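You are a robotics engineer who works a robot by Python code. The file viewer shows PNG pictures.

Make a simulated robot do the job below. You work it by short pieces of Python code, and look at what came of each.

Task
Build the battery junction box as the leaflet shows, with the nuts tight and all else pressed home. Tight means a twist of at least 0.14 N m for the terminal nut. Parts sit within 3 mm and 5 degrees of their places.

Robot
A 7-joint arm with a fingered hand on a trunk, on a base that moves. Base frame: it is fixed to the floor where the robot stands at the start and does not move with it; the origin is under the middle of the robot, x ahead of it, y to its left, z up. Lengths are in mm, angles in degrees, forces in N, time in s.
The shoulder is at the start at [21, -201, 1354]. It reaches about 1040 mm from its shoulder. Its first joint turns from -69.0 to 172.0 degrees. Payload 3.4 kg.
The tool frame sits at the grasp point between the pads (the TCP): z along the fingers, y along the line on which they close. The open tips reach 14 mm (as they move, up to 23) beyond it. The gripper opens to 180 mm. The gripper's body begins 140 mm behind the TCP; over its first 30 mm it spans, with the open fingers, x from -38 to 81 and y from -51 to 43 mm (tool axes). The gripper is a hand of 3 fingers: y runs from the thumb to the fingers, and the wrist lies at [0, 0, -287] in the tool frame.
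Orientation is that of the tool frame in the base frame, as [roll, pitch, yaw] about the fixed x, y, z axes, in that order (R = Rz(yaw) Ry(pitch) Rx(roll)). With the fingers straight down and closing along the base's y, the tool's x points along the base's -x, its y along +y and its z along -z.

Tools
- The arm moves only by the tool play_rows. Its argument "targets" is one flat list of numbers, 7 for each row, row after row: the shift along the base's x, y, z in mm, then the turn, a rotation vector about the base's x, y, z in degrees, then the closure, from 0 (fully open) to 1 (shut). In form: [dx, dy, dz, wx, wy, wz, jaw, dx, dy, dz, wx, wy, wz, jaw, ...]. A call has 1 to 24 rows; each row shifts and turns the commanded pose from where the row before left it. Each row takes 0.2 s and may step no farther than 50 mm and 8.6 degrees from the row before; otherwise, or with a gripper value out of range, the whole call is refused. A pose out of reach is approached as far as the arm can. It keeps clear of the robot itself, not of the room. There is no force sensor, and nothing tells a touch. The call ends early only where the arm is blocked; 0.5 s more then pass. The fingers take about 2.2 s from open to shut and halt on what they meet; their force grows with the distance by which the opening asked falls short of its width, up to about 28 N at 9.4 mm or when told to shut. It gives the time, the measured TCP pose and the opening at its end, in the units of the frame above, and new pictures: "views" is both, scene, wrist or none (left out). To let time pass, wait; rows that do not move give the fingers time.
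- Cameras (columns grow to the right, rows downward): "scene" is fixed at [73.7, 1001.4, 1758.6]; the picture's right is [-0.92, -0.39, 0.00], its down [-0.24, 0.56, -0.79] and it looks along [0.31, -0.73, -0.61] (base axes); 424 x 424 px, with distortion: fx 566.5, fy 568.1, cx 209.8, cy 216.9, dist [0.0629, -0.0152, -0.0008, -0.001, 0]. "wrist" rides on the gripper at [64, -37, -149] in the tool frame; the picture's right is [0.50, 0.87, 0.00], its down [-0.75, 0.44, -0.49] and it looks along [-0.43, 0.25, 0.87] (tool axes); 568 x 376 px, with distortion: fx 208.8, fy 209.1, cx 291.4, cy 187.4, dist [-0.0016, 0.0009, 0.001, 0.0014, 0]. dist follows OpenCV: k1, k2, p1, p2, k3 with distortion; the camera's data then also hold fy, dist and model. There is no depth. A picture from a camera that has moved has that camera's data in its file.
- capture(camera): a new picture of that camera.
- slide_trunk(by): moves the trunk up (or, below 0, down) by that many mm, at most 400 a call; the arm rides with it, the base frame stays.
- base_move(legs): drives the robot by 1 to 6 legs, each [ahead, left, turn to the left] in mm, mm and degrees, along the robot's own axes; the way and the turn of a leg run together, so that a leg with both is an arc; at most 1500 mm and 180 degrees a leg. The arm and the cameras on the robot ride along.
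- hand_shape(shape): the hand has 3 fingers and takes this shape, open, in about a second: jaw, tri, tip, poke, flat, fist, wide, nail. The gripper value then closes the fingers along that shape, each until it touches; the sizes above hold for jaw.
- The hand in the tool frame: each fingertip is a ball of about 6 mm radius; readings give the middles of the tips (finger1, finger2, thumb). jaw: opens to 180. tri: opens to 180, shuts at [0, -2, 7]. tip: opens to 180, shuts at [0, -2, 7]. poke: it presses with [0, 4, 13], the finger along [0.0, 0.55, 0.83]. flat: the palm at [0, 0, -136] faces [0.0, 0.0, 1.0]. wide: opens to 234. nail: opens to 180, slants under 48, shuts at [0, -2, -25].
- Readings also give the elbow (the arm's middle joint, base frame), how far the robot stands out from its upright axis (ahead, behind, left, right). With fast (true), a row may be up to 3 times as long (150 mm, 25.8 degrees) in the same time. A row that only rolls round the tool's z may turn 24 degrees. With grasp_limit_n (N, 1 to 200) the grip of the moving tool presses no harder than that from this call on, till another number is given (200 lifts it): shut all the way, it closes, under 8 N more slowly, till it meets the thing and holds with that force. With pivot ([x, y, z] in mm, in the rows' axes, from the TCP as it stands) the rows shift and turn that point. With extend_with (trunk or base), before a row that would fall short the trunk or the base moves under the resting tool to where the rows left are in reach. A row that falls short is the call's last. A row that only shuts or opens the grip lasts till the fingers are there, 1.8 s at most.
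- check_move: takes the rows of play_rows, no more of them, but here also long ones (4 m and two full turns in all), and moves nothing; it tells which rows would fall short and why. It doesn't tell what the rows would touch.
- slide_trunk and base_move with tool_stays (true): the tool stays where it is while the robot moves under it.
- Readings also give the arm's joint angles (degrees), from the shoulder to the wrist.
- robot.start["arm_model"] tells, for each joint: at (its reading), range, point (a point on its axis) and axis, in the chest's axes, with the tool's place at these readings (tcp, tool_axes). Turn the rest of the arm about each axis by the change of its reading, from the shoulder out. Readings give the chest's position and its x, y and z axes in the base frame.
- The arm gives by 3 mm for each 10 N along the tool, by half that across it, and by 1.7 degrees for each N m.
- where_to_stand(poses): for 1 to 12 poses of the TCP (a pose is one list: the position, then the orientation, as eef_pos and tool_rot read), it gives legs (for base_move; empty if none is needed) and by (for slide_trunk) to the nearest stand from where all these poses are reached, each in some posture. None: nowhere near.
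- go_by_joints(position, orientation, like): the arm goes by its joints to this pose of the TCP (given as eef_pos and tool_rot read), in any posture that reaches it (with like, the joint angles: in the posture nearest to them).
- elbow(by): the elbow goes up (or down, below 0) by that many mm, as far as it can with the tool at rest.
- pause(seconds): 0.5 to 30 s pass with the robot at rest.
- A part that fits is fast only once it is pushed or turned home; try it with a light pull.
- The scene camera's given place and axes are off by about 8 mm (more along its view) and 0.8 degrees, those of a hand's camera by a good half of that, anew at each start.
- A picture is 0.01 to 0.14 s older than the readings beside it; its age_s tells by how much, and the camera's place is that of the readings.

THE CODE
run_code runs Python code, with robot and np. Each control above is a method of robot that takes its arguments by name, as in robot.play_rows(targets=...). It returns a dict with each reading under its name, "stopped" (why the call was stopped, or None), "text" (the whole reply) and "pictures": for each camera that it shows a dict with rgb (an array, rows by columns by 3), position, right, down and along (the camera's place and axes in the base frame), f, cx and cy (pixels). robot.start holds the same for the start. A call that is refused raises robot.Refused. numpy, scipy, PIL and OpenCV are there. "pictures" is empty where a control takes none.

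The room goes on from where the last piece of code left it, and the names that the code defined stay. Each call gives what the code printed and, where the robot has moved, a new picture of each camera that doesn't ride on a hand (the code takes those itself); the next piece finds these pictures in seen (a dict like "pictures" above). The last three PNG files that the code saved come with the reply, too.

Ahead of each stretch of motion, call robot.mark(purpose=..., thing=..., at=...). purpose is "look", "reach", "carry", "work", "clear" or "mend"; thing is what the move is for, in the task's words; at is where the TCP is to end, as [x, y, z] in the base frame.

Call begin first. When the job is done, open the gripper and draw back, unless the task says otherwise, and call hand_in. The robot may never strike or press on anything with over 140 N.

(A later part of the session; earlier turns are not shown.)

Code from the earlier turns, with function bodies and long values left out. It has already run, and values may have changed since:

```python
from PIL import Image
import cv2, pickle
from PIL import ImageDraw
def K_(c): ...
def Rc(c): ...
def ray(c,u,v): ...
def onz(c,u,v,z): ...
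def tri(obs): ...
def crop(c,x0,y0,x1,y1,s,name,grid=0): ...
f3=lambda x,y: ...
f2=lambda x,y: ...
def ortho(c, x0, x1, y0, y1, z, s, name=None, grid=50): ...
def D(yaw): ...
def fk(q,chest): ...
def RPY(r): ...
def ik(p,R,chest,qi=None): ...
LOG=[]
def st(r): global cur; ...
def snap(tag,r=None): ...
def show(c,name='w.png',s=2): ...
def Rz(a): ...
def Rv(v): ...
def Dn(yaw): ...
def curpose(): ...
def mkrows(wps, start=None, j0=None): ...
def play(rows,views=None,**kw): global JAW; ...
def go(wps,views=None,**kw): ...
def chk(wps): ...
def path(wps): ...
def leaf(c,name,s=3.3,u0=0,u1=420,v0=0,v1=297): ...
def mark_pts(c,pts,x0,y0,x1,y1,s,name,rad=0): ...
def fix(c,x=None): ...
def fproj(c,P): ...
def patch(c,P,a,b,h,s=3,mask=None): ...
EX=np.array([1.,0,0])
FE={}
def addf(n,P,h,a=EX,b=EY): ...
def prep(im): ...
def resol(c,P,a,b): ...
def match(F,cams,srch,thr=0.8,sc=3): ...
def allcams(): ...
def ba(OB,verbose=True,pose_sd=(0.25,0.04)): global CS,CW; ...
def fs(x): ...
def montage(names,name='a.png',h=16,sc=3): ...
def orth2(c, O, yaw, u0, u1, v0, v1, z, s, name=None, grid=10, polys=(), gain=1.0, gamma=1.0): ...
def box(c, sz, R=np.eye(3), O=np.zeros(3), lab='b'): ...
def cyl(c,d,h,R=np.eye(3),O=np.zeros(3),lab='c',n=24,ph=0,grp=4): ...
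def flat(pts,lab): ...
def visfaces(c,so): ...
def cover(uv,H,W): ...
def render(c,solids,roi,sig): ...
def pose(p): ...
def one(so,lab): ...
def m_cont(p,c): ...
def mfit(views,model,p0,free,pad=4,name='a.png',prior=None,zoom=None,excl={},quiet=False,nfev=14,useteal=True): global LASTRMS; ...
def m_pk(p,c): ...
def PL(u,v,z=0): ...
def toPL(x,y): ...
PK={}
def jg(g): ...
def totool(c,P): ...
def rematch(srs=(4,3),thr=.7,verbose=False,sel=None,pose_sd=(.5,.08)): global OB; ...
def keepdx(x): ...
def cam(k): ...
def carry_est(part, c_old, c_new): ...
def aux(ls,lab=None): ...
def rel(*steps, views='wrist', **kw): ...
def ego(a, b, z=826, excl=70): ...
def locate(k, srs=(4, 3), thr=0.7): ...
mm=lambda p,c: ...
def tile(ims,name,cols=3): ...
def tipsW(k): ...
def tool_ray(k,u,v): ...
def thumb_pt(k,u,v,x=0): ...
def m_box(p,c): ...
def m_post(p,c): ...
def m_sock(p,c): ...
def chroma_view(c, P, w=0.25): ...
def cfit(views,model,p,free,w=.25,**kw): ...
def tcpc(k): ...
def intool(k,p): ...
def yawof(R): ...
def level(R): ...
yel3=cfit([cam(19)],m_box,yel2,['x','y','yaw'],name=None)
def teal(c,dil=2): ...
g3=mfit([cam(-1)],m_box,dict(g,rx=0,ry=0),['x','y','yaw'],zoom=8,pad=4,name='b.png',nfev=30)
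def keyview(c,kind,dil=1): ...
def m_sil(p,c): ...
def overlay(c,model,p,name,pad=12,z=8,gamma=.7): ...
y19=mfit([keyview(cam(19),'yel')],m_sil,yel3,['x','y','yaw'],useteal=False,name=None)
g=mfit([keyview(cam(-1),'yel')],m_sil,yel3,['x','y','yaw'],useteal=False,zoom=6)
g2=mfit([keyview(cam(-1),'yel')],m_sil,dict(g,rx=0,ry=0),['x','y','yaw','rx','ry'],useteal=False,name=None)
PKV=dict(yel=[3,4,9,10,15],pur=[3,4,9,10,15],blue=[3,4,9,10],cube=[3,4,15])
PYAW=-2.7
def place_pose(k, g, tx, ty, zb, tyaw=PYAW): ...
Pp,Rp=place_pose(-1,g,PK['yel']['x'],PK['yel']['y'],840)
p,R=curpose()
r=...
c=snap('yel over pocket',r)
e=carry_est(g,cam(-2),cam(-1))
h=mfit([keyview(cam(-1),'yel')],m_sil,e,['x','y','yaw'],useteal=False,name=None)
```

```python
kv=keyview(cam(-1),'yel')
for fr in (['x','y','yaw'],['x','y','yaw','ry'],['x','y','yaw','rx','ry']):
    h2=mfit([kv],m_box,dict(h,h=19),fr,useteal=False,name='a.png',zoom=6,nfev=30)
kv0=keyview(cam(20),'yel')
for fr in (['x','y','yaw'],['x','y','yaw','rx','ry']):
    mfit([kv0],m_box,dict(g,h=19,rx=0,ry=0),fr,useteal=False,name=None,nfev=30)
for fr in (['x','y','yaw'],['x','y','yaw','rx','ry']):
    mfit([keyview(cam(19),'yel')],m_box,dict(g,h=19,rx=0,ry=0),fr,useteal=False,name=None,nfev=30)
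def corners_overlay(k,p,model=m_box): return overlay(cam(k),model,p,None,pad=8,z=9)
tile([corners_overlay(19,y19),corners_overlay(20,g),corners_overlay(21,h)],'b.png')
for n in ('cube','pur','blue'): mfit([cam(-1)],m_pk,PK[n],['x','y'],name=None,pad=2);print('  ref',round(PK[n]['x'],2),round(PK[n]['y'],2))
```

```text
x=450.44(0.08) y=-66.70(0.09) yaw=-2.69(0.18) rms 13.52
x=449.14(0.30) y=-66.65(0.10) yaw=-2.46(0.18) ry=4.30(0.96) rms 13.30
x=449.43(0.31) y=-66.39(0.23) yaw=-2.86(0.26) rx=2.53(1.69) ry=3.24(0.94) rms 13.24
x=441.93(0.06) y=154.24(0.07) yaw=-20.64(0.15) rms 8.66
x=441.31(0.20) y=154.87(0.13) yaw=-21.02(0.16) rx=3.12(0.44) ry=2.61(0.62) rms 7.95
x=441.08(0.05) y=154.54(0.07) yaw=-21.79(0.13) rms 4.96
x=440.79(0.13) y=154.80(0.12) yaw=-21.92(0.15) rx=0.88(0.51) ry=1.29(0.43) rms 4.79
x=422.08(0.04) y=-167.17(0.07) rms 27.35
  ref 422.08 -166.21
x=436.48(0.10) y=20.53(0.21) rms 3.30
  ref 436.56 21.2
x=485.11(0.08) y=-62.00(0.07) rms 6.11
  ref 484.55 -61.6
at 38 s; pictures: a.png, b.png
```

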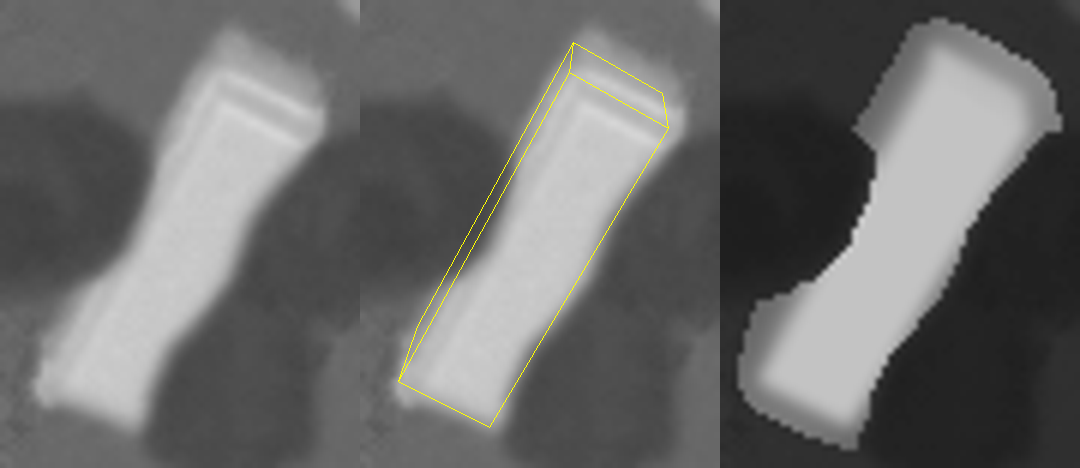

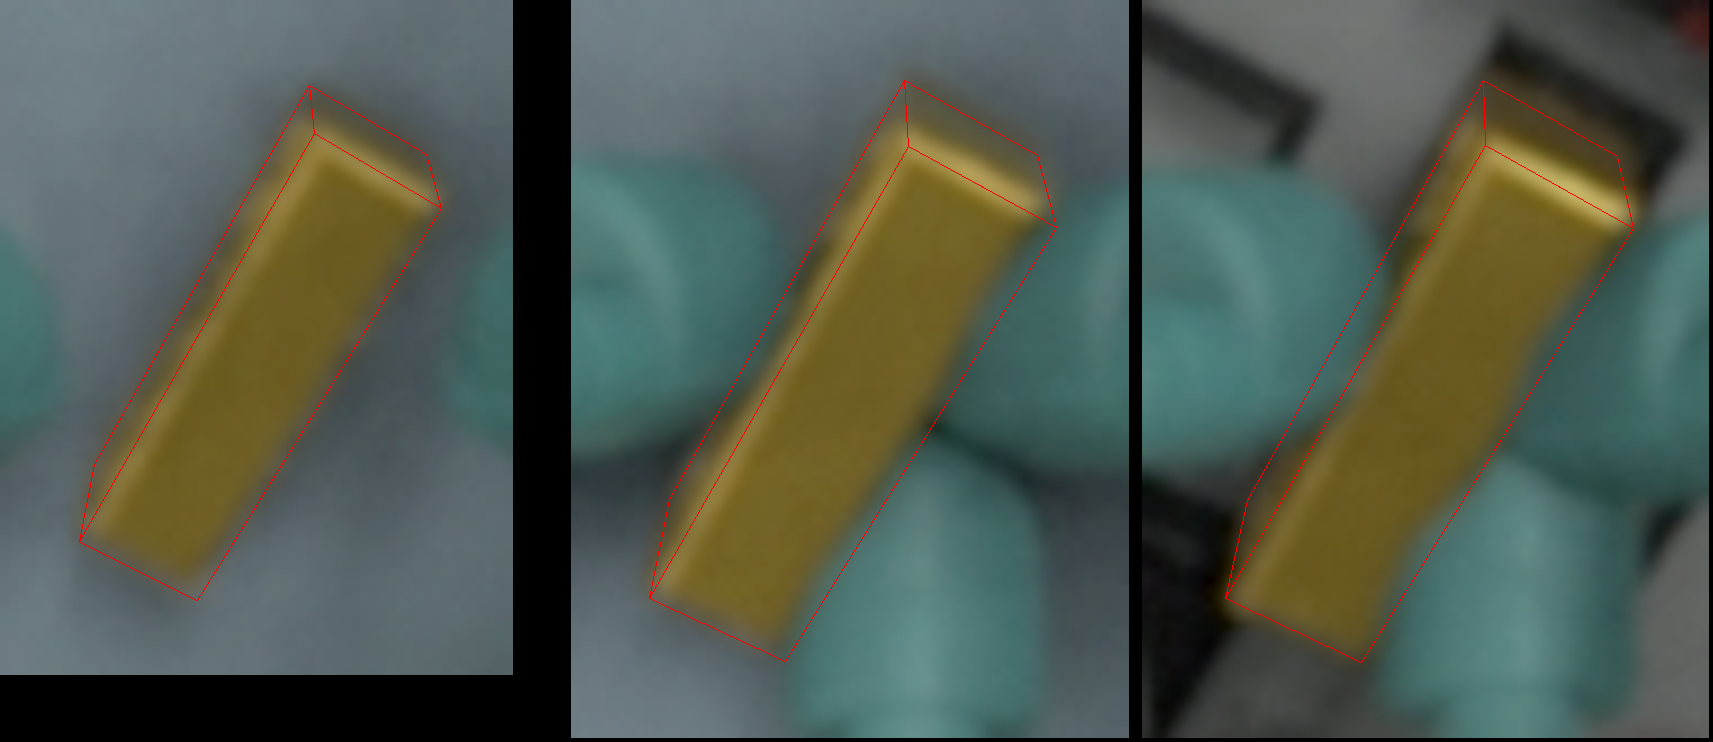

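```python
r=rel((-3.5,1.1,-7));c=snap('yel at rim',r);locate(-1)
e=carry_est(h,cam(-2),cam(-1));print({k:round(float(e[k]),2) for k in ('x','y','z','yaw','rx','ry')})
h=mfit([keyview(cam(-1),'yel')],m_sil,e,['x','y','yaw'],useteal=False,name=None)
overlay(cam(-1),lambda p,c:aux(m_pk(PK['yel'],c))+m_box(p,c),h,'b.png')
for n in ('cube','pur','blue'): mfit([cam(-1)],m_pk,PK[n],['x','y'],name=None,pad=2);print('  ref',round(PK[n]['x'],2),round(PK[n]['y'],2))
```

```text
t 38.7 pos [438.8, -67.6, 855.9] rot [-180.0, -0.4, -93.4] gap 16.8 stop None q [62.7, 65.5, -82.1, 128.6, 69.3, -83.9, -112.8]
   tips [[4.3, 3.5, 5.2], [-2.9, 4.2, 4.9], [0.0, -15.7, 6.2]]
pic 22 yel at rim [ 472.8 -132.  1005.5]
locate 22 [-0.08, -0.72, -1.22, -0.13, 0.0, -0.0] hole1:0.5 hole2:0.7 bh1:0.2 pk1:1.1 pk6:0.5 pc2:0.7 pc4:1.2 pc5:0.8 pc7:0.2 stud1:0.8 stud2:1.0 orB2:0.7
{'x': 446.04, 'y': -66.08, 'z': 833.14, 'yaw': -3.08, 'rx': -0.12, 'ry': -0.21}
x=446.81(0.05) y=-66.29(0.07) yaw=-3.81(0.19) rms 15.34
x=422.14(0.04) y=-167.25(0.07) rms 27.69
  ref 422.08 -166.21
x=436.46(0.09) y=20.66(0.19) rms 3.53
  ref 436.56 21.2
x=485.16(0.08) y=-62.10(0.07) rms 6.09
  ref 484.55 -61.6
at 39 s; pictures: scene, b.png
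```

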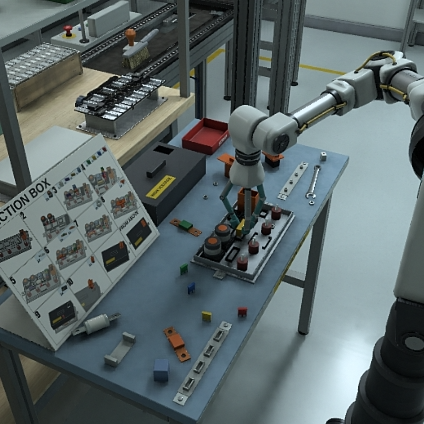

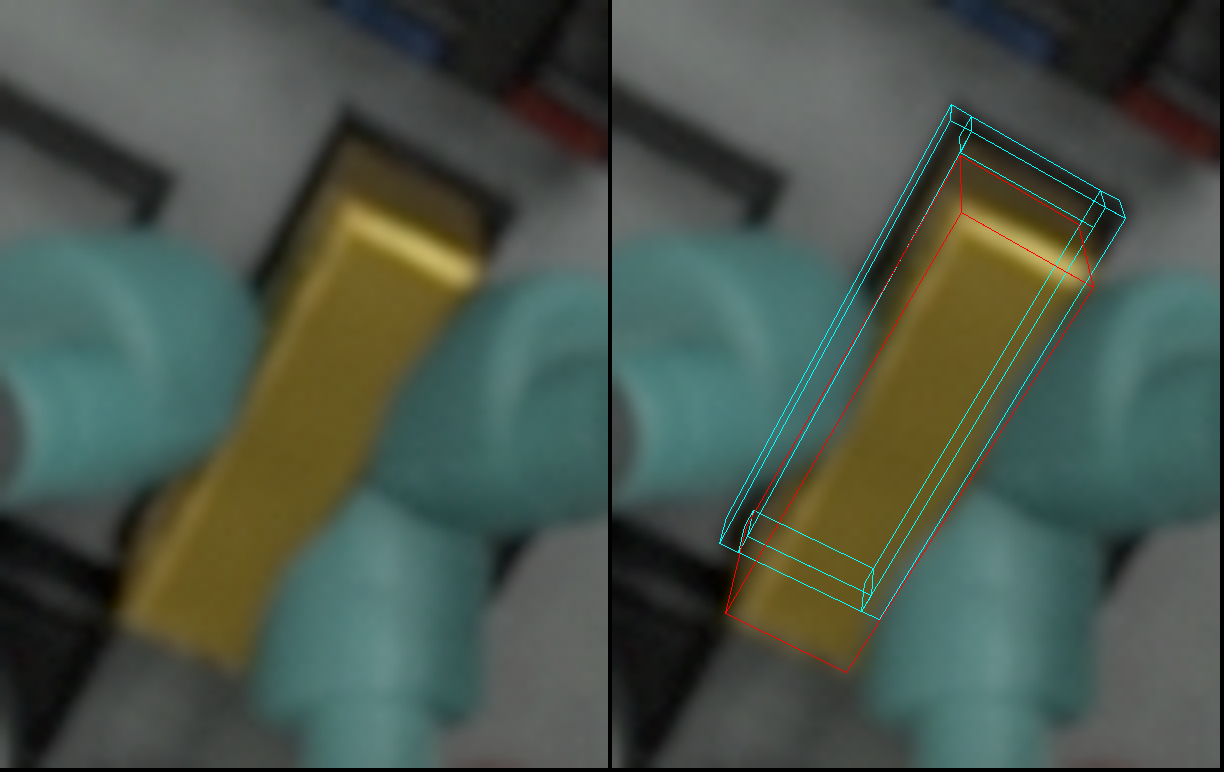

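```python
r=rel((-.5,1.1,-.5,.4),(0,0,-8.5,0,None,3));c=snap('yel in',r);ego(-2,-1)
crop(c,240,110,340,210,7,'a.png')
```

```text
t 39.8 pos [438.4, -64.2, 850.3] rot [-180.0, -0.2, -92.7] gap 17.3 stop None q [62.1, 65.3, -82.4, 128.4, 68.6, -83.3, -113.4]
   tips [[4.3, 3.5, 5.2], [-3.4, 4.6, 4.9], [0.0, -15.7, 6.2]]
pic 23 yel in [ 472.8 -128.2 1000.5]
ego 22->23 TCP shift [-1.84, 2.68, -6.04] turn [-0.07, -0.27, 0.61] n 136 med 0.25
at 40 s; pictures: scene, a.png
```

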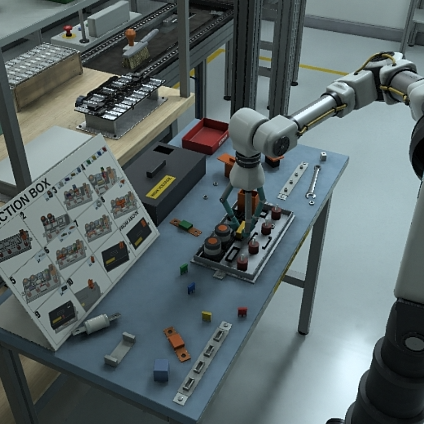

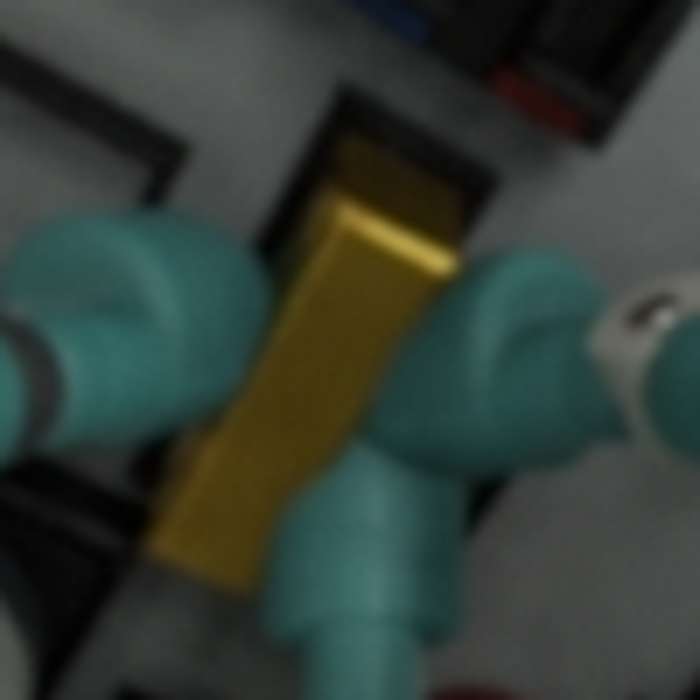

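```python
locate(-1)
e=carry_est(h,cam(-2),cam(-1));print({k:round(float(e[k]),2) for k in ('x','y','z','yaw','rx','ry')})
kv=keyview(cam(-1),'yel')
h2=mfit([kv],m_box,dict(e,h=19,rx=-5),['x','y','yaw','rx','ry'],useteal=False,name=None,nfev=30)
ims=[orth2(cam(k),(PK['yel']['x'],PK['yel']['y']),PYAW,-20,20,-40,45,831,9,'ret',5,gamma=.6,polys=[[Rz(PYAW)@[a,b,0]+[PK['yel']['x'],PK['yel']['y'],831] for a,b in ((8,25),(8,-25),(-8,-25),(-8,25),(8,25))]]) for k in (15,21,22,23)]
tile(ims,'a.png',2)
overlay(cam(-1),lambda p,c:aux(m_pk(PK['yel'],c))+m_box(p,c),h2,'b.png')
```

```text
locate 23 [1.13, -0.9, -0.8, 0.06, -0.04, 0.06] hole1:0.7 hole2:0.6 pk1:0.8 pc2:0.5 pc4:0.5 pc5:0.8 pc7:1.0 stud1:2.4 stud2:0.8 orB2:0.5
{'x': 445.09, 'y': -63.44, 'z': 827.62, 'yaw': -3.27, 'rx': -0.19, 'ry': -0.22}
x=445.81(0.22) y=-62.92(0.17) yaw=-3.12(0.25) rx=2.06(1.21) ry=-0.77(0.70) rms 12.81
at 40 s; pictures: a.png, b.png
```

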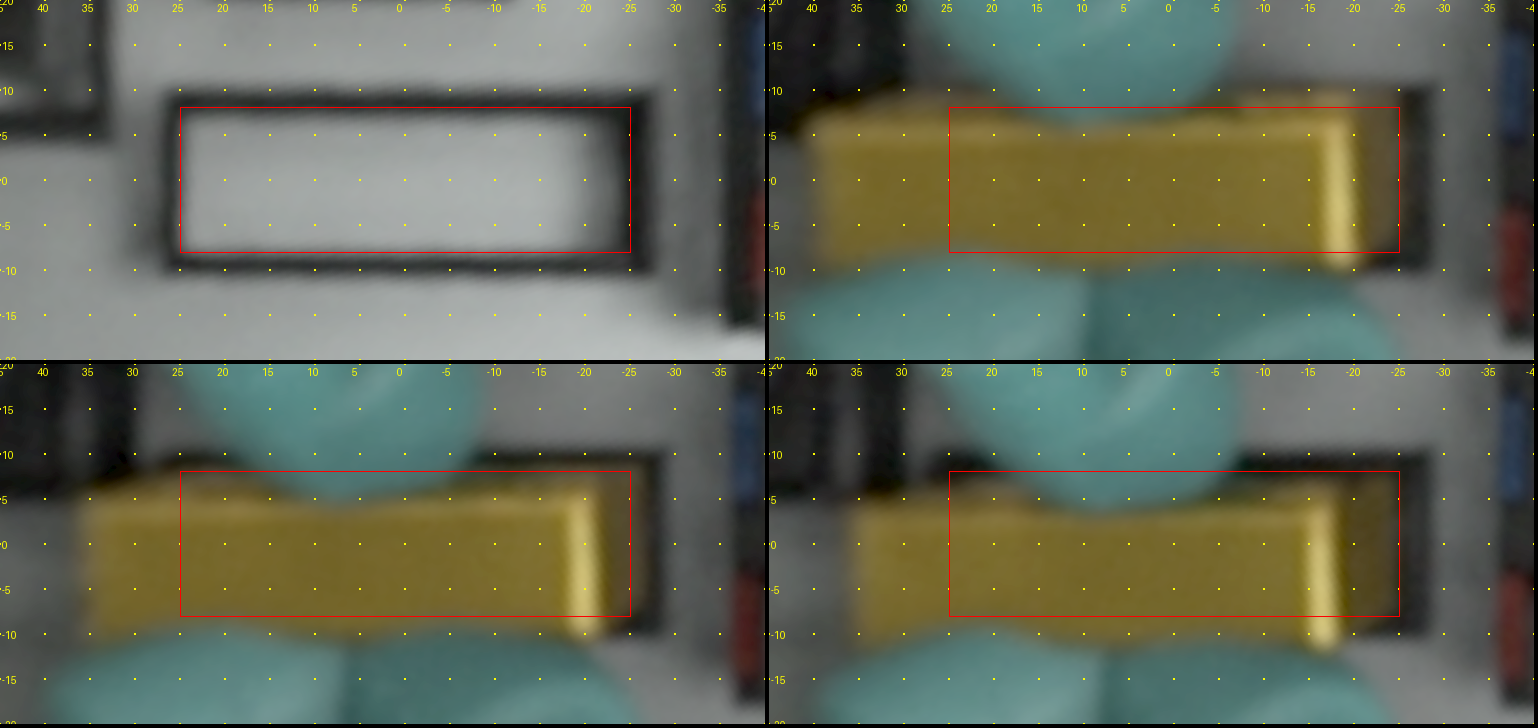

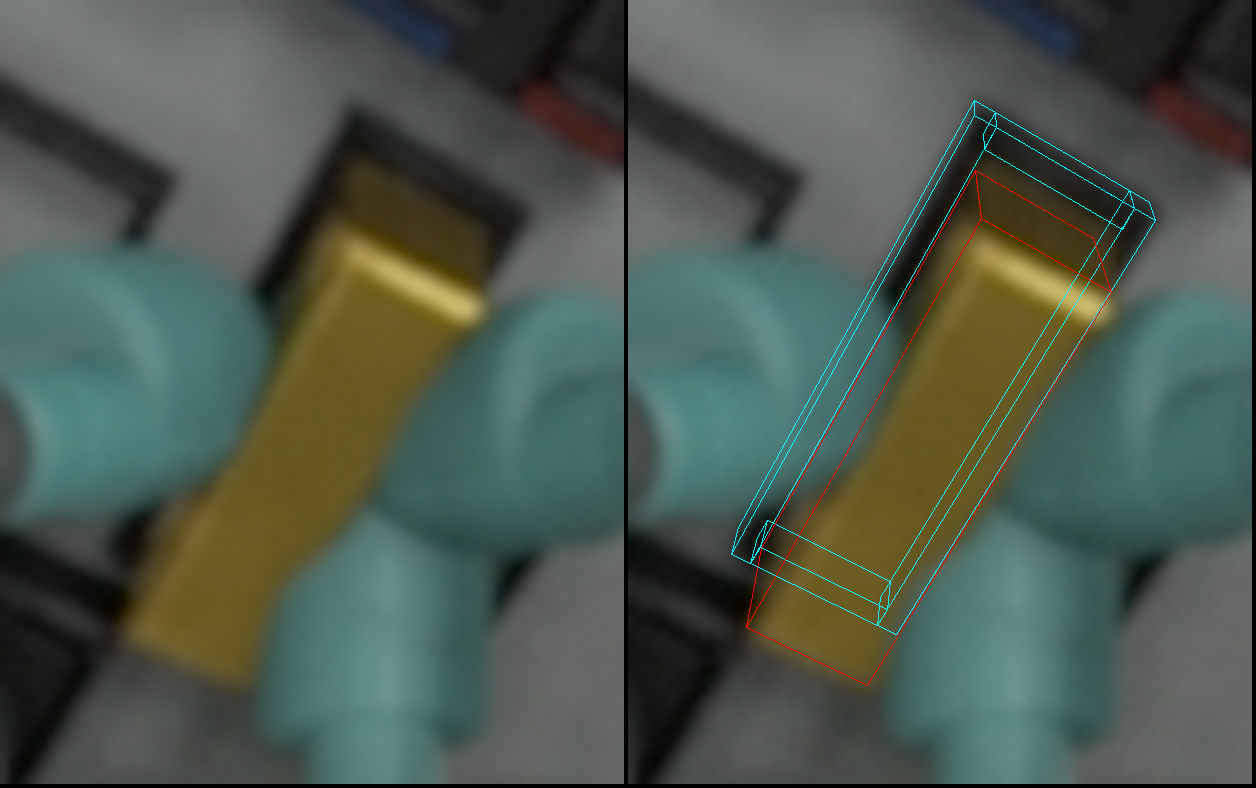

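```python
def zc(k,x0,y0,x1,y1,z,gamma=.6,grid=5):
    a=LOG[k]['rgb'][y0:y1,x0:x1] if not isinstance(k,dict) else k['rgb'][y0:y1,x0:x1]
    I=Image.fromarray((255*(a/255.)**gamma).astype('u1')).resize(((x1-x0)*z,(y1-y0)*z),Image.BICUBIC);d=ImageDraw.Draw(I)
    if grid:
        for x in range((x0//grid+1)*grid,x1,grid):
            if x%(2*grid)==0: d.text(((x-x0+.5)*z-8,0),str(x),fill=(255,255,0))
            for y in range((y0//grid+1)*grid,y1,grid):
                d.rectangle([(x-x0+.5)*z-1,(y-y0+.5)*z-1,(x-x0+.5)*z,(y-y0+.5)*z],fill=(255,0,0))
        for y in range((y0//grid+1)*grid,y1,grid):
            if y%(2*grid)==0: d.text((0,(y-y0+.5)*z-5),str(y),fill=(255,255,0))
    return I
tile([zc(k,255,118,320,205,8) for k in (20,22,23)],'a.png')
```

```text
at 40 s; pictures: a.png
```

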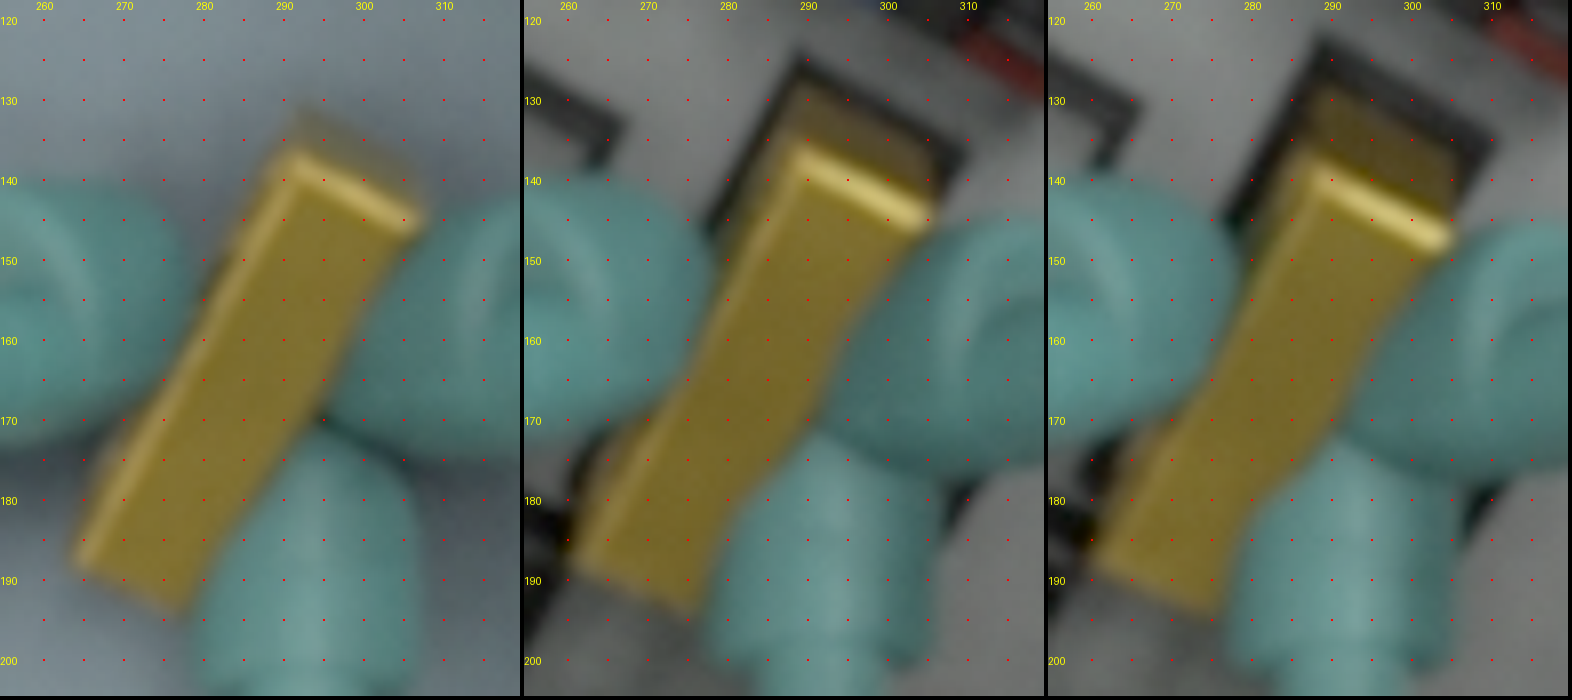

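```python
robot.mark(purpose='mend',thing='yellow part',at=[438,-64,846])
r=rel((0,.5,2.8),(0,2.2,0),(0,0,-3.5,0,None,2));c=snap('yel in2',r);ego(-2,-1)
tile([zc(k,255,118,320,205,8) for k in (22,23,24)],'a.png')
```

```text
t 40.9 pos [438.3, -63.8, 850.1] rot [-179.9, -0.5, -92.9] gap 17.4 stop None q [62.0, 65.0, -82.4, 128.4, 68.4, -83.5, -112.9]
   tips [[4.3, 3.5, 5.2], [-2.2, 4.6, 4.3], [0.0, -15.7, 6.2]]
pic 24 yel in2 [ 472.3 -127.   999.8]
ego 23->24 TCP shift [-0.05, 0.38, -0.13] turn [-0.1, -0.01, -0.2] n 136 med 0.08
at 41 s; pictures: scene, a.png
```

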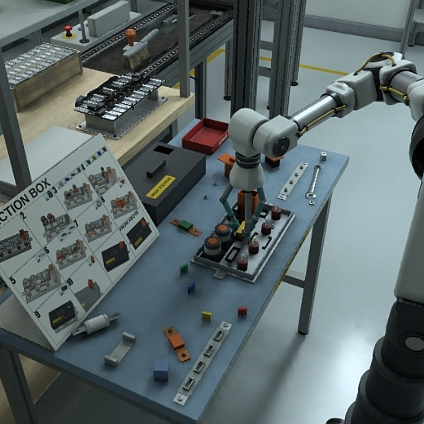

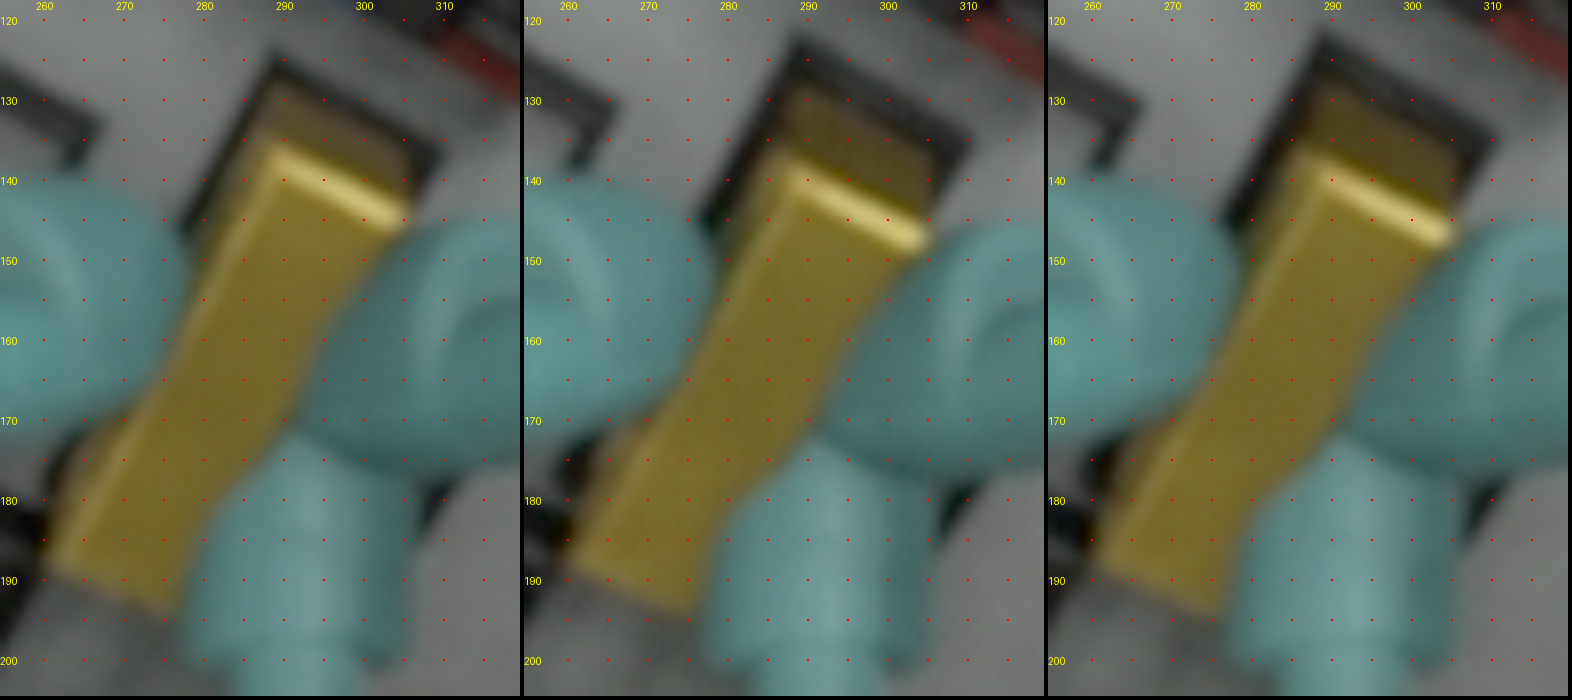

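```python
ax=Rz(PYAW)@EX
r=rel((0,-.9,4.5),(0,-1.5,5.5,ax*9,None,2));c=snap('yel level',r);ego(-2,-1);locate(-1)
P_,R_=tcpc(-1);print(P_)
e=dict(h,x=445.5,y=-65,z=833.5,rx=0,ry=0,yaw=-2.7,h=19)
h3=mfit([keyview(cam(-1),'yel')],m_sil,e,['x','y','yaw'],useteal=False,name=None)
overlay(cam(-1),lambda p,c:aux(m_pk(PK['yel'],c))+m_box(p,c),h3,'b.png')
def pkview(k,pk,z=831,du=20,dv=42,s=9):
    a,b=pk['a']/2,pk['b']/2
    return orth2(cam(k),(pk['x'],pk['y']),PYAW,-du,du,-dv,dv,z,s,'ret',5,gamma=.6,polys=[[Rz(PYAW)@[i,j,0]+[pk['x'],pk['y'],z] for i,j in ((a,b),(a,-b),(-a,-b),(-a,b),(a,b))]])
tile([pkview(k,PK['yel']) for k in (22,-1)],'a.png',2);print(cam(-1)['position'])
```

```text
t 42.7 pos [436.6, -66.1, 856.7] rot [180.0, 8.9, -92.9] gap 17.1 stop None q [60.7, 70.8, -79.4, 127.8, 75.3, -74.3, -120.4]
   tips [[4.8, 4.5, 5.0], [-2.2, 4.6, 4.3], [0.0, -15.7, 6.2]]
pic 25 yel level [ 470.1 -154.6  995. ]
ego 24->25 TCP shift [-0.5, -4.07, 5.92] turn [10.71, -0.42, 0.2] n 126 med 1.15
locate 25 [-0.39, -1.33, 0.04, -0.0, -0.09, -0.0] hole1:0.7 hole2:1.1 bh1:0.1 pk1:1.5 slot1:0.4 lf8:0.4 pc2:0.5 pc4:0.8 pc7:0.2 stud1:2.0 orB2:0.5
[437.7 -66.7 855.9]
x=445.33(0.06) y=-63.03(0.09) yaw=-1.76(0.20) rms 15.35
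[ 469.2 -150.3  990.3]
at 43 s; pictures: scene, b.png, a.png
```

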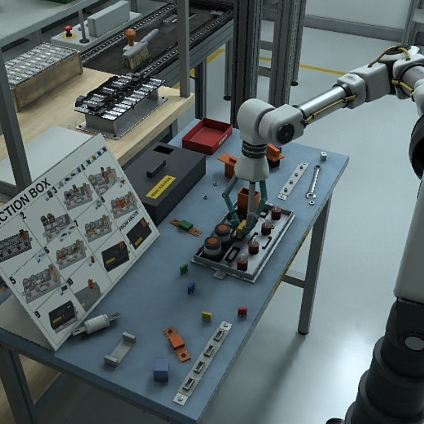

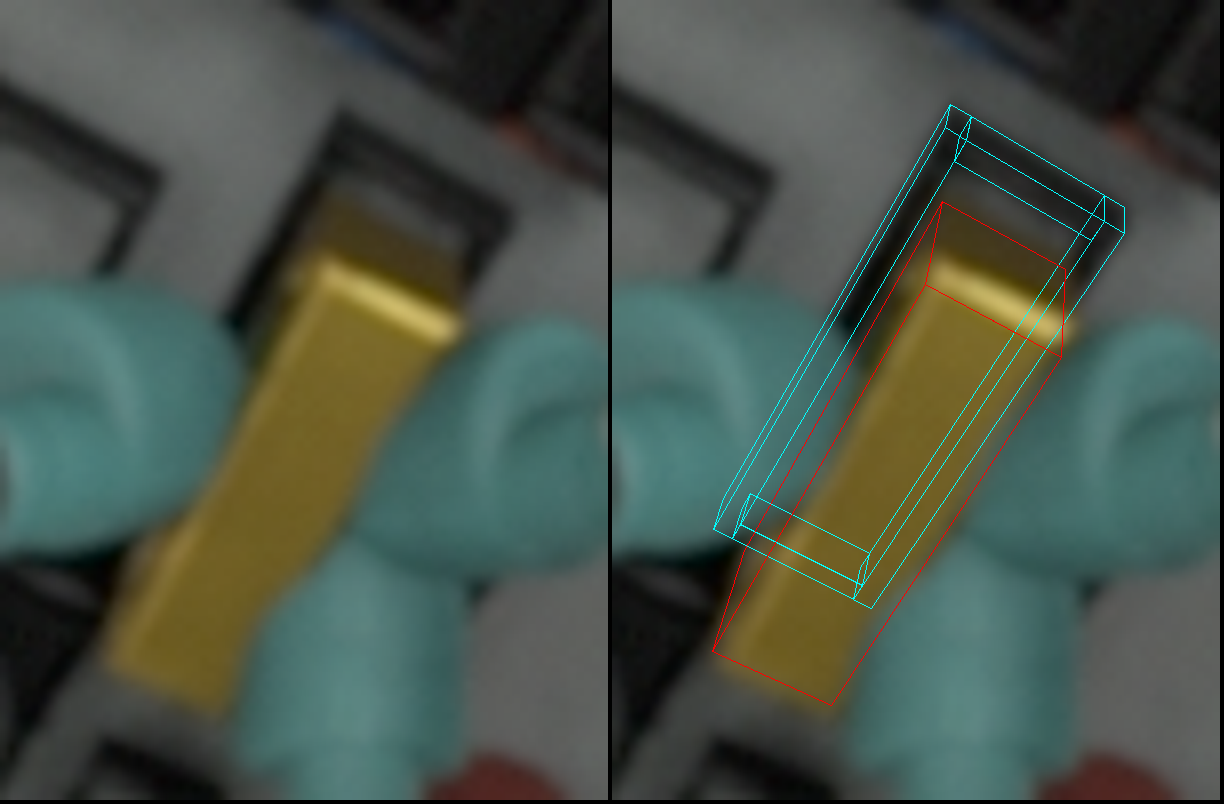

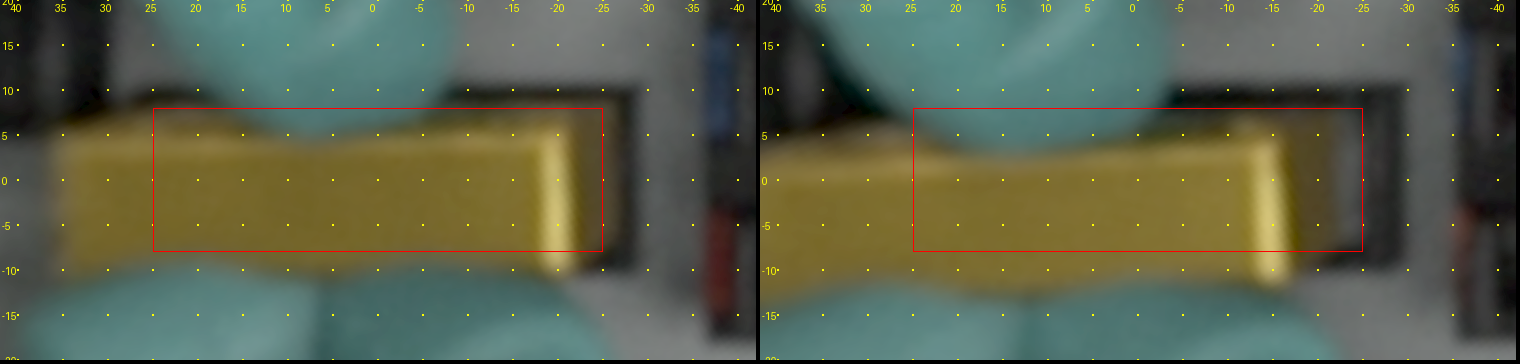

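```python
def bbox(c,sz,e,R,O,lab='b'):
    x,y,z=c;a,b,h=sz[0]/2,sz[1]/2,sz[2];q=((-1,-1),(1,-1),(1,1),(-1,1))
    V=np.array([[x+i*a,y+j*b,z] for i,j in q]+[[x+i*a,y+j*b,z+h-e] for i,j in q]+[[x+i*(a-e),y+j*(b-e),z+h] for i,j in q])@R.T+O
    F=[([8,9,10,11],lab+'t'),([3,2,1,0],lab+'u')]
    for i in range(4):
        j=(i+1)%4;F+=[([i,j,4+j,4+i],lab+'s%d'%i),([4+i,4+j,8+j,8+i],lab+'e%d'%i)]
    return dict(V=V,F=F)
def m_bb(p,c):
    R,O=pose(p);return [bbox((0,0,0),(p['a'],p['b'],p['h']),p.get('e',1.5),R,O)]
def fm(c,dil=1):
    d=dict(c);d['fmask']=teal(c,dil);return d
yb=mfit([cam(19),cam(13),cam(15)],m_bb,dict(y19,e=1.5,h=19),['x','y','yaw','a','b','h','e'],name=None,pad=3)
mm=lambda p,c:aux(m_pk(PK['yel'],c),'pk')+m_bb(p,c)
for k,z0,rx in ((20,819.5,0),(22,833,0),(24,827.5,-9),(25,835,4)):
    st0=dict(yb,rx=rx,ry=0,z=z0) if k==20 else dict(yb,x=445.5,y=-65,yaw=-2.7,rx=rx,ry=0,z=z0)
    print(k,end=' ');hh=mfit([fm(cam(k))],m_bb if k==20 else mm,st0,['x','y','yaw','rx','ry'],useteal=False,name='a.png',zoom=6,pad=3,nfev=30)
```

```text
x=440.87(0.08) y=154.46(0.15) yaw=-21.12(0.14) a=13.29(0.17) b=47.92(0.25) h=21.25(0.15) e=0.71(0.15) rms 7.22
20 x=440.06(0.36) y=154.42(0.50) yaw=-19.81(0.27) rx=0.03(1.04) ry=3.83(1.06) rms 4.67
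22 x=447.11(0.39) y=-66.02(0.27) yaw=-2.06(0.26) rx=2.11(0.61) ry=-1.55(1.00) rms 5.11
24 x=445.37(0.33) y=-62.71(0.35) yaw=-1.75(0.27) rx=-4.38(0.71) ry=-1.20(0.86) rms 5.16
25 x=446.40(0.29) y=-65.09(0.39) yaw=-1.07(0.27) rx=3.35(0.78) ry=-2.81(0.72) rms 5.69
at 43 s; pictures: a.png
```

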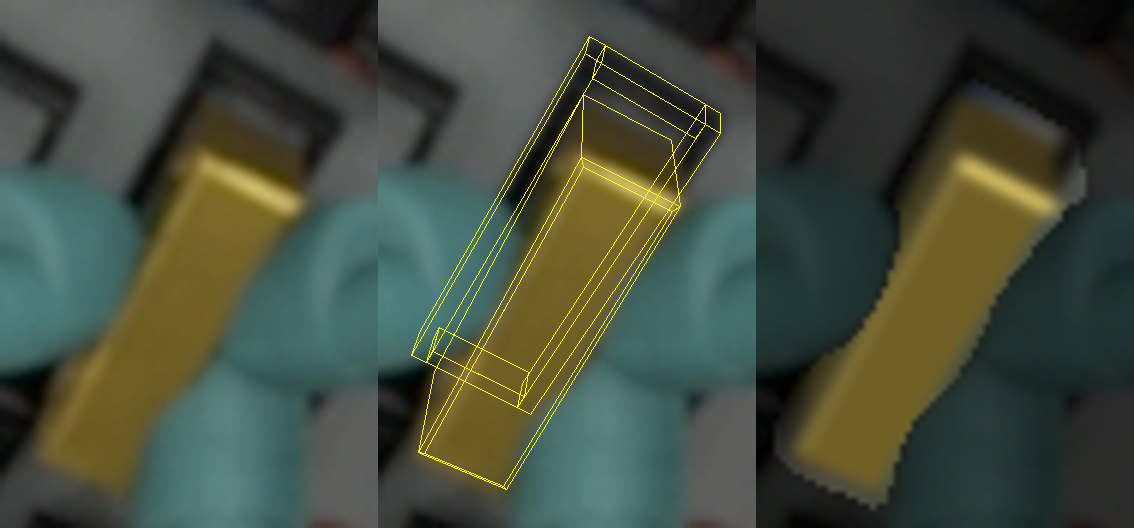

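```python
robot.mark(purpose='carry',thing='yellow part',at=[438,-66,846])
r=rel((.2,1.0,0,-ax*3.3+[0,0,-1.4]),(0,0,-9,0,None,3));c=snap('yel in3',r);ego(-2,-1)
tile([zc(k,255,118,320,205,8) for k in (24,25,26)],'a.png')
```

```text
t 43.8 pos [437.9, -65.0, 850.6] rot [-179.9, 5.6, -94.4] gap 17.5 stop None q [60.5, 68.8, -80.3, 128.0, 71.8, -77.1, -116.0]
   tips [[4.8, 4.5, 5.0], [-2.2, 4.6, 4.3], [0.0, -15.7, 6.2]]
pic 26 yel in3 [ 468.5 -146.2  993.8]
ego 25->26 TCP shift [-0.64, 1.1, -6.36] turn [-3.49, -0.1, -1.55] n 159 med 0.44
at 44 s; pictures: scene, a.png
```

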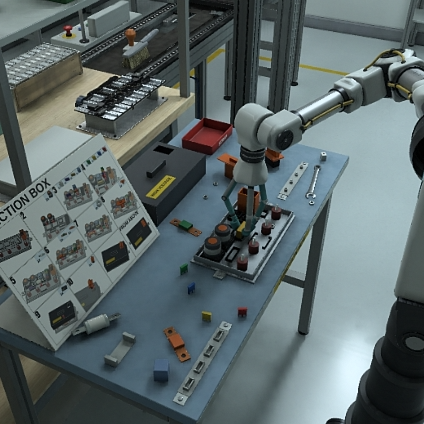

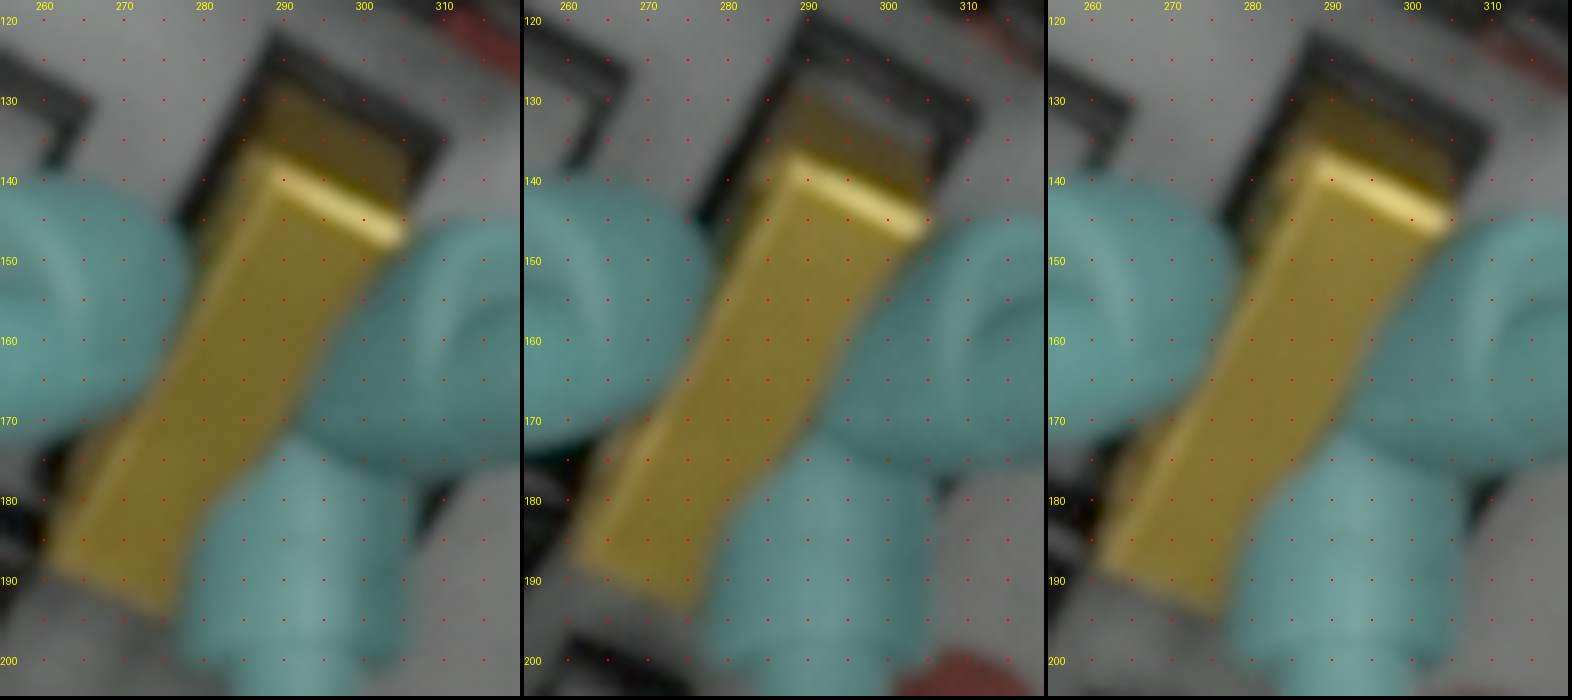

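```python
robot.mark(purpose='work',thing='yellow part',at=[438,-65,846])
r=rel((0,0,-5,0,None,3),(0,0,0));c=snap('yel press',r);ego(-2,-1)
tile([zc(k,255,118,320,205,8) for k in (26,27)],'a.png')
```

```text
t 44.7 pos [438.2, -64.5, 847.3] rot [-179.8, 5.6, -94.4] gap 17.6 stop None q [60.1, 68.6, -80.5, 127.8, 71.2, -76.9, -115.8]
   tips [[4.3, 2.6, 5.4], [-2.2, 4.6, 4.3], [-0.3, -17.2, 6.5]]
pic 27 yel press [ 468.  -144.8  989.4]
ego 26->27 TCP shift [-0.11, 0.63, -3.94] turn [0.0, -0.18, -0.05] n 124 med 0.15
at 45 s; pictures: scene, a.png
```

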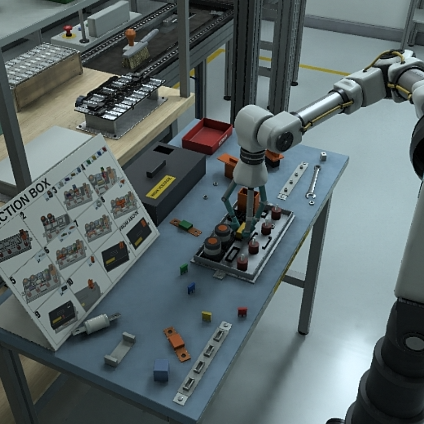

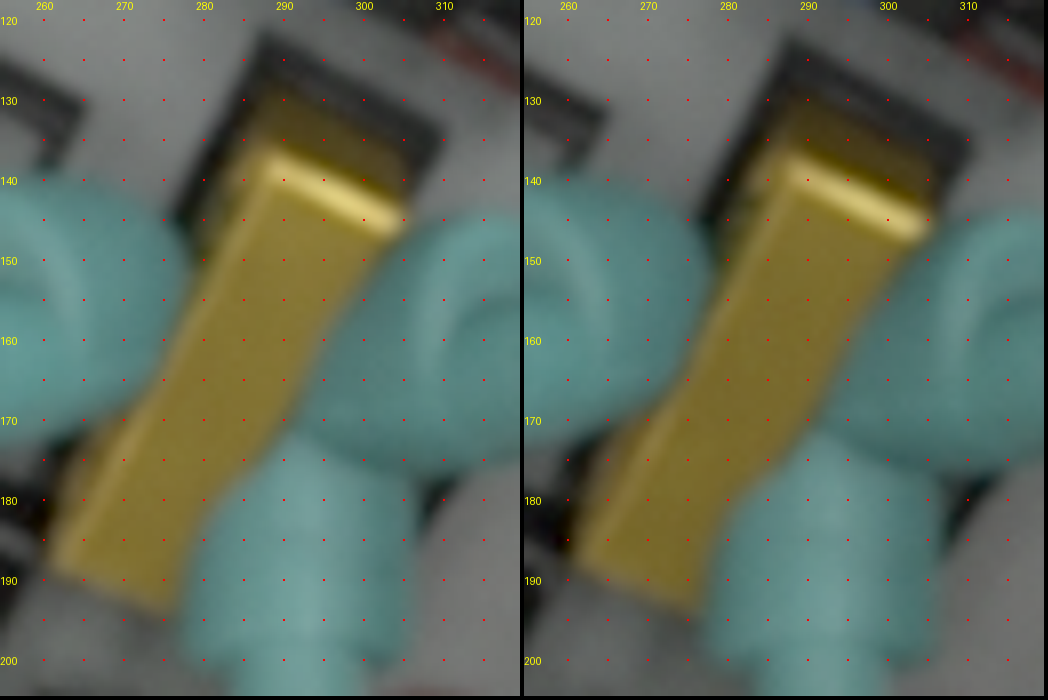

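```python
r=rel((0,0,-3,0,None,2),(0,0,0));c=snap('yel press2',r);a=ego(-2,-1)
deficit=2.7+5+3-3.94+a[2];print('deficit',deficit)
r=rel((0,0,deficit+2.3,0,None,2),(0,0,0));c=snap('yel pull',r);ego(-2,-1)
tile([zc(k,255,118,320,205,8) for k in (27,28,29)],'a.png')
```

```text
t 45.4 pos [438.3, -66.4, 845.7] rot [-179.8, 5.5, -94.4] gap 17.8 stop None q [60.0, 68.4, -80.5, 127.6, 71.1, -76.8, -115.9]
   tips [[4.7, 3.8, 5.5], [-2.2, 4.6, 4.3], [-0.3, -16.0, 5.9]]
pic 28 yel press2 [ 467.6 -146.2  989.2]
ego 27->28 TCP shift [0.13, 0.14, -0.87] turn [-0.05, -0.09, 0.04] n 162 med 0.08
deficit 5.888987723094013
t 46.3 pos [438.1, -66.3, 846.1] rot [179.9, 5.4, -94.4] gap 18.1 stop None q [60.1, 68.6, -80.4, 127.9, 71.4, -77.0, -115.9]
   tips [[5.2, 2.7, 5.1], [-2.2, 4.6, 4.3], [0.1, -16.1, 6.4]]
pic 29 yel pull [ 468.3 -144.9  989. ]
ego 28->29 TCP shift [-0.16, 0.02, 0.4] turn [0.08, 0.3, 0.03] n 149 med 0.09
at 46 s; pictures: scene, a.png
```

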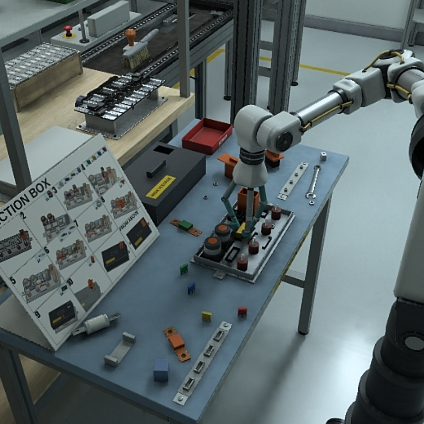

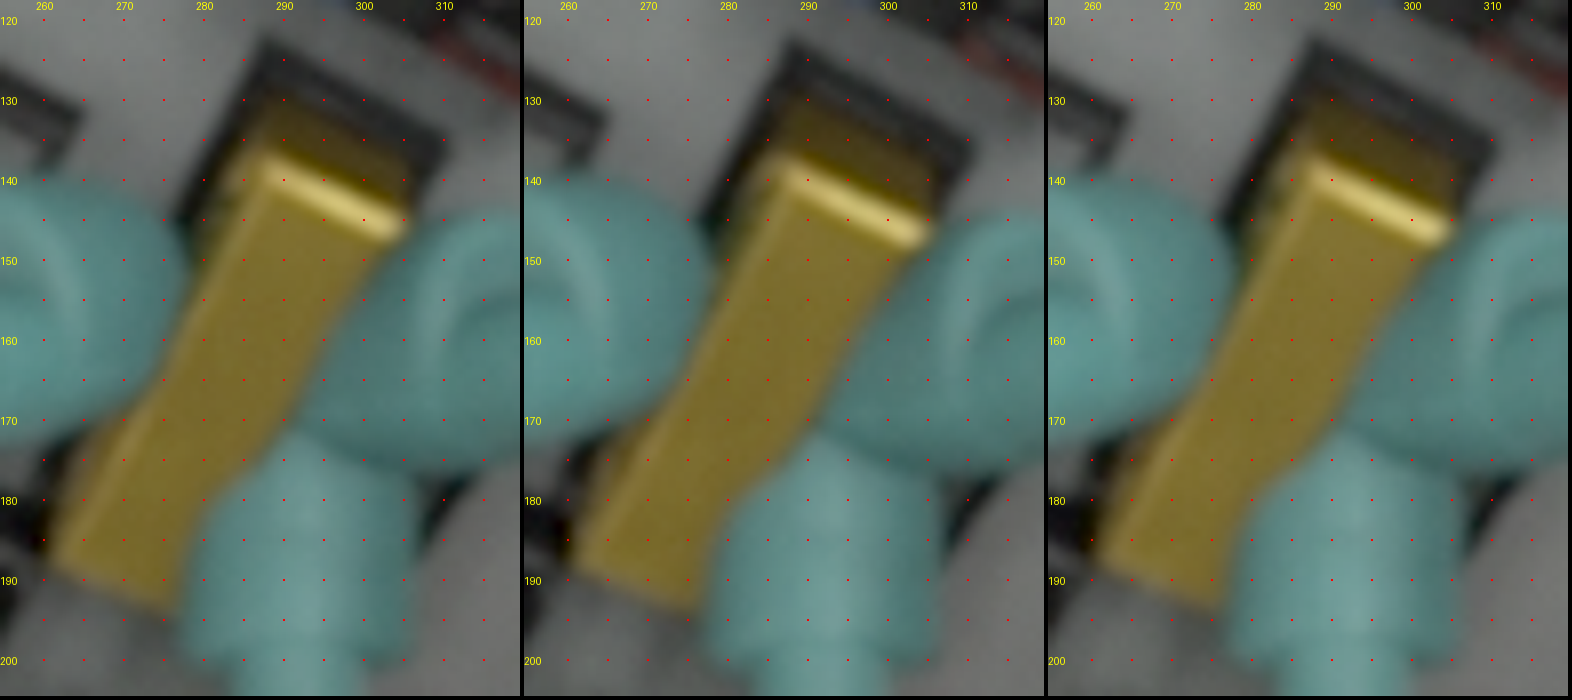

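```python
def m_top(p,c):
    O=np.array([p['x'],p['y'],p['zt']]);return [one(cyl((0,0,-.5),22.4,.5,np.eye(3),O),'o')]
def topfit(ks,x,y,zt):
    return mfit([cam(k) if not isinstance(k,dict) else k for k in ks],m_top,dict(x=x,y=y,z=zt,zt=zt),['x','y','zt'],name=None,pad=3)
print('A on table');topfit([3,4,6,9,10,13],570,55,872)
print('B on table');topfit([6,7,'S'],546,258,872)
Snow=fix(dict(seen['scene']))
print('B in');topfit([13,15,16,21,22,25],480,46,876);topfit([13,15,21,Snow],480,46,876)
print('A in');topfit([16,17,21,22,25,Snow],477,-10,876)
```

```text
A on table
x=569.16(0.07) y=55.07(0.04) zt=872.26(0.08) rms 3.75
B on table
x=545.61(0.13) y=259.05(0.09) zt=871.76(0.27) rms 7.04
B in
x=480.16(0.04) y=46.11(0.05) zt=878.21(0.09) rms 3.67
x=480.15(0.04) y=46.11(0.05) zt=877.98(0.13) rms 3.99
A in
x=477.42(0.06) y=-9.40(0.09) zt=877.71(0.11) rms 4.58
at 46 s; pictures: none, as the robot has not moved
```

```python
def m_nut(p,c):
    R,O=pose(p);so=cyl((0,0,0),p['af']/np.cos(np.pi/6),p['h'],R,O,'n',n=6,grp=1)
    t=np.arange(12)*np.pi/6
    return [so,flat(np.c_[p['d']/2*np.cos(t),p['d']/2*np.sin(t),0*t+p['h']]@R.T+O,'hole')]
def bestyaw(views,model,p,free,yaws,**kw):
    out=[]
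    for y in yaws:
        q=mfit(views,model,dict(p,yaw=y),free,name=None,quiet=True,**kw);out.append((LASTRMS,q))
    return min(out,key=lambda t:t[0])[1]
n2=dict(x=601,y=-181,z=819.5,yaw=0,af=13,h=6.5,d=7)
vs=[cam(k) for k in (3,4,9,10,15)]
n2=bestyaw(vs,m_nut,n2,['x','y','z','yaw'],(0,20,40),pad=3);n2=mfit(vs,m_nut,n2,['x','y','z','yaw','af','d','h'],pad=3)
P=PL(-45.5,-66);n4=dict(n2,x=P[0],y=P[1],z=824)
vs=[cam(k) for k in (3,21,22,25,27)]
n4=bestyaw(vs,m_nut,n4,['x','y','z','yaw'],(0,20,40),pad=3);n4=mfit(vs,m_nut,n4,['x','y','z','yaw'],pad=3,name='b.png')
```

```text
x=600.25(0.32) y=-181.84(0.34) z=817.09(0.48) yaw=14.07(0.15) af=13.03(0.30) d=8.64(0.36) h=6.88(0.34) rms 5.93
x=382.81(0.16) y=-125.11(0.05) z=825.71(0.32) yaw=33.75(1.36) rms 10.40
at 46 s; pictures: a.png, b.png
```

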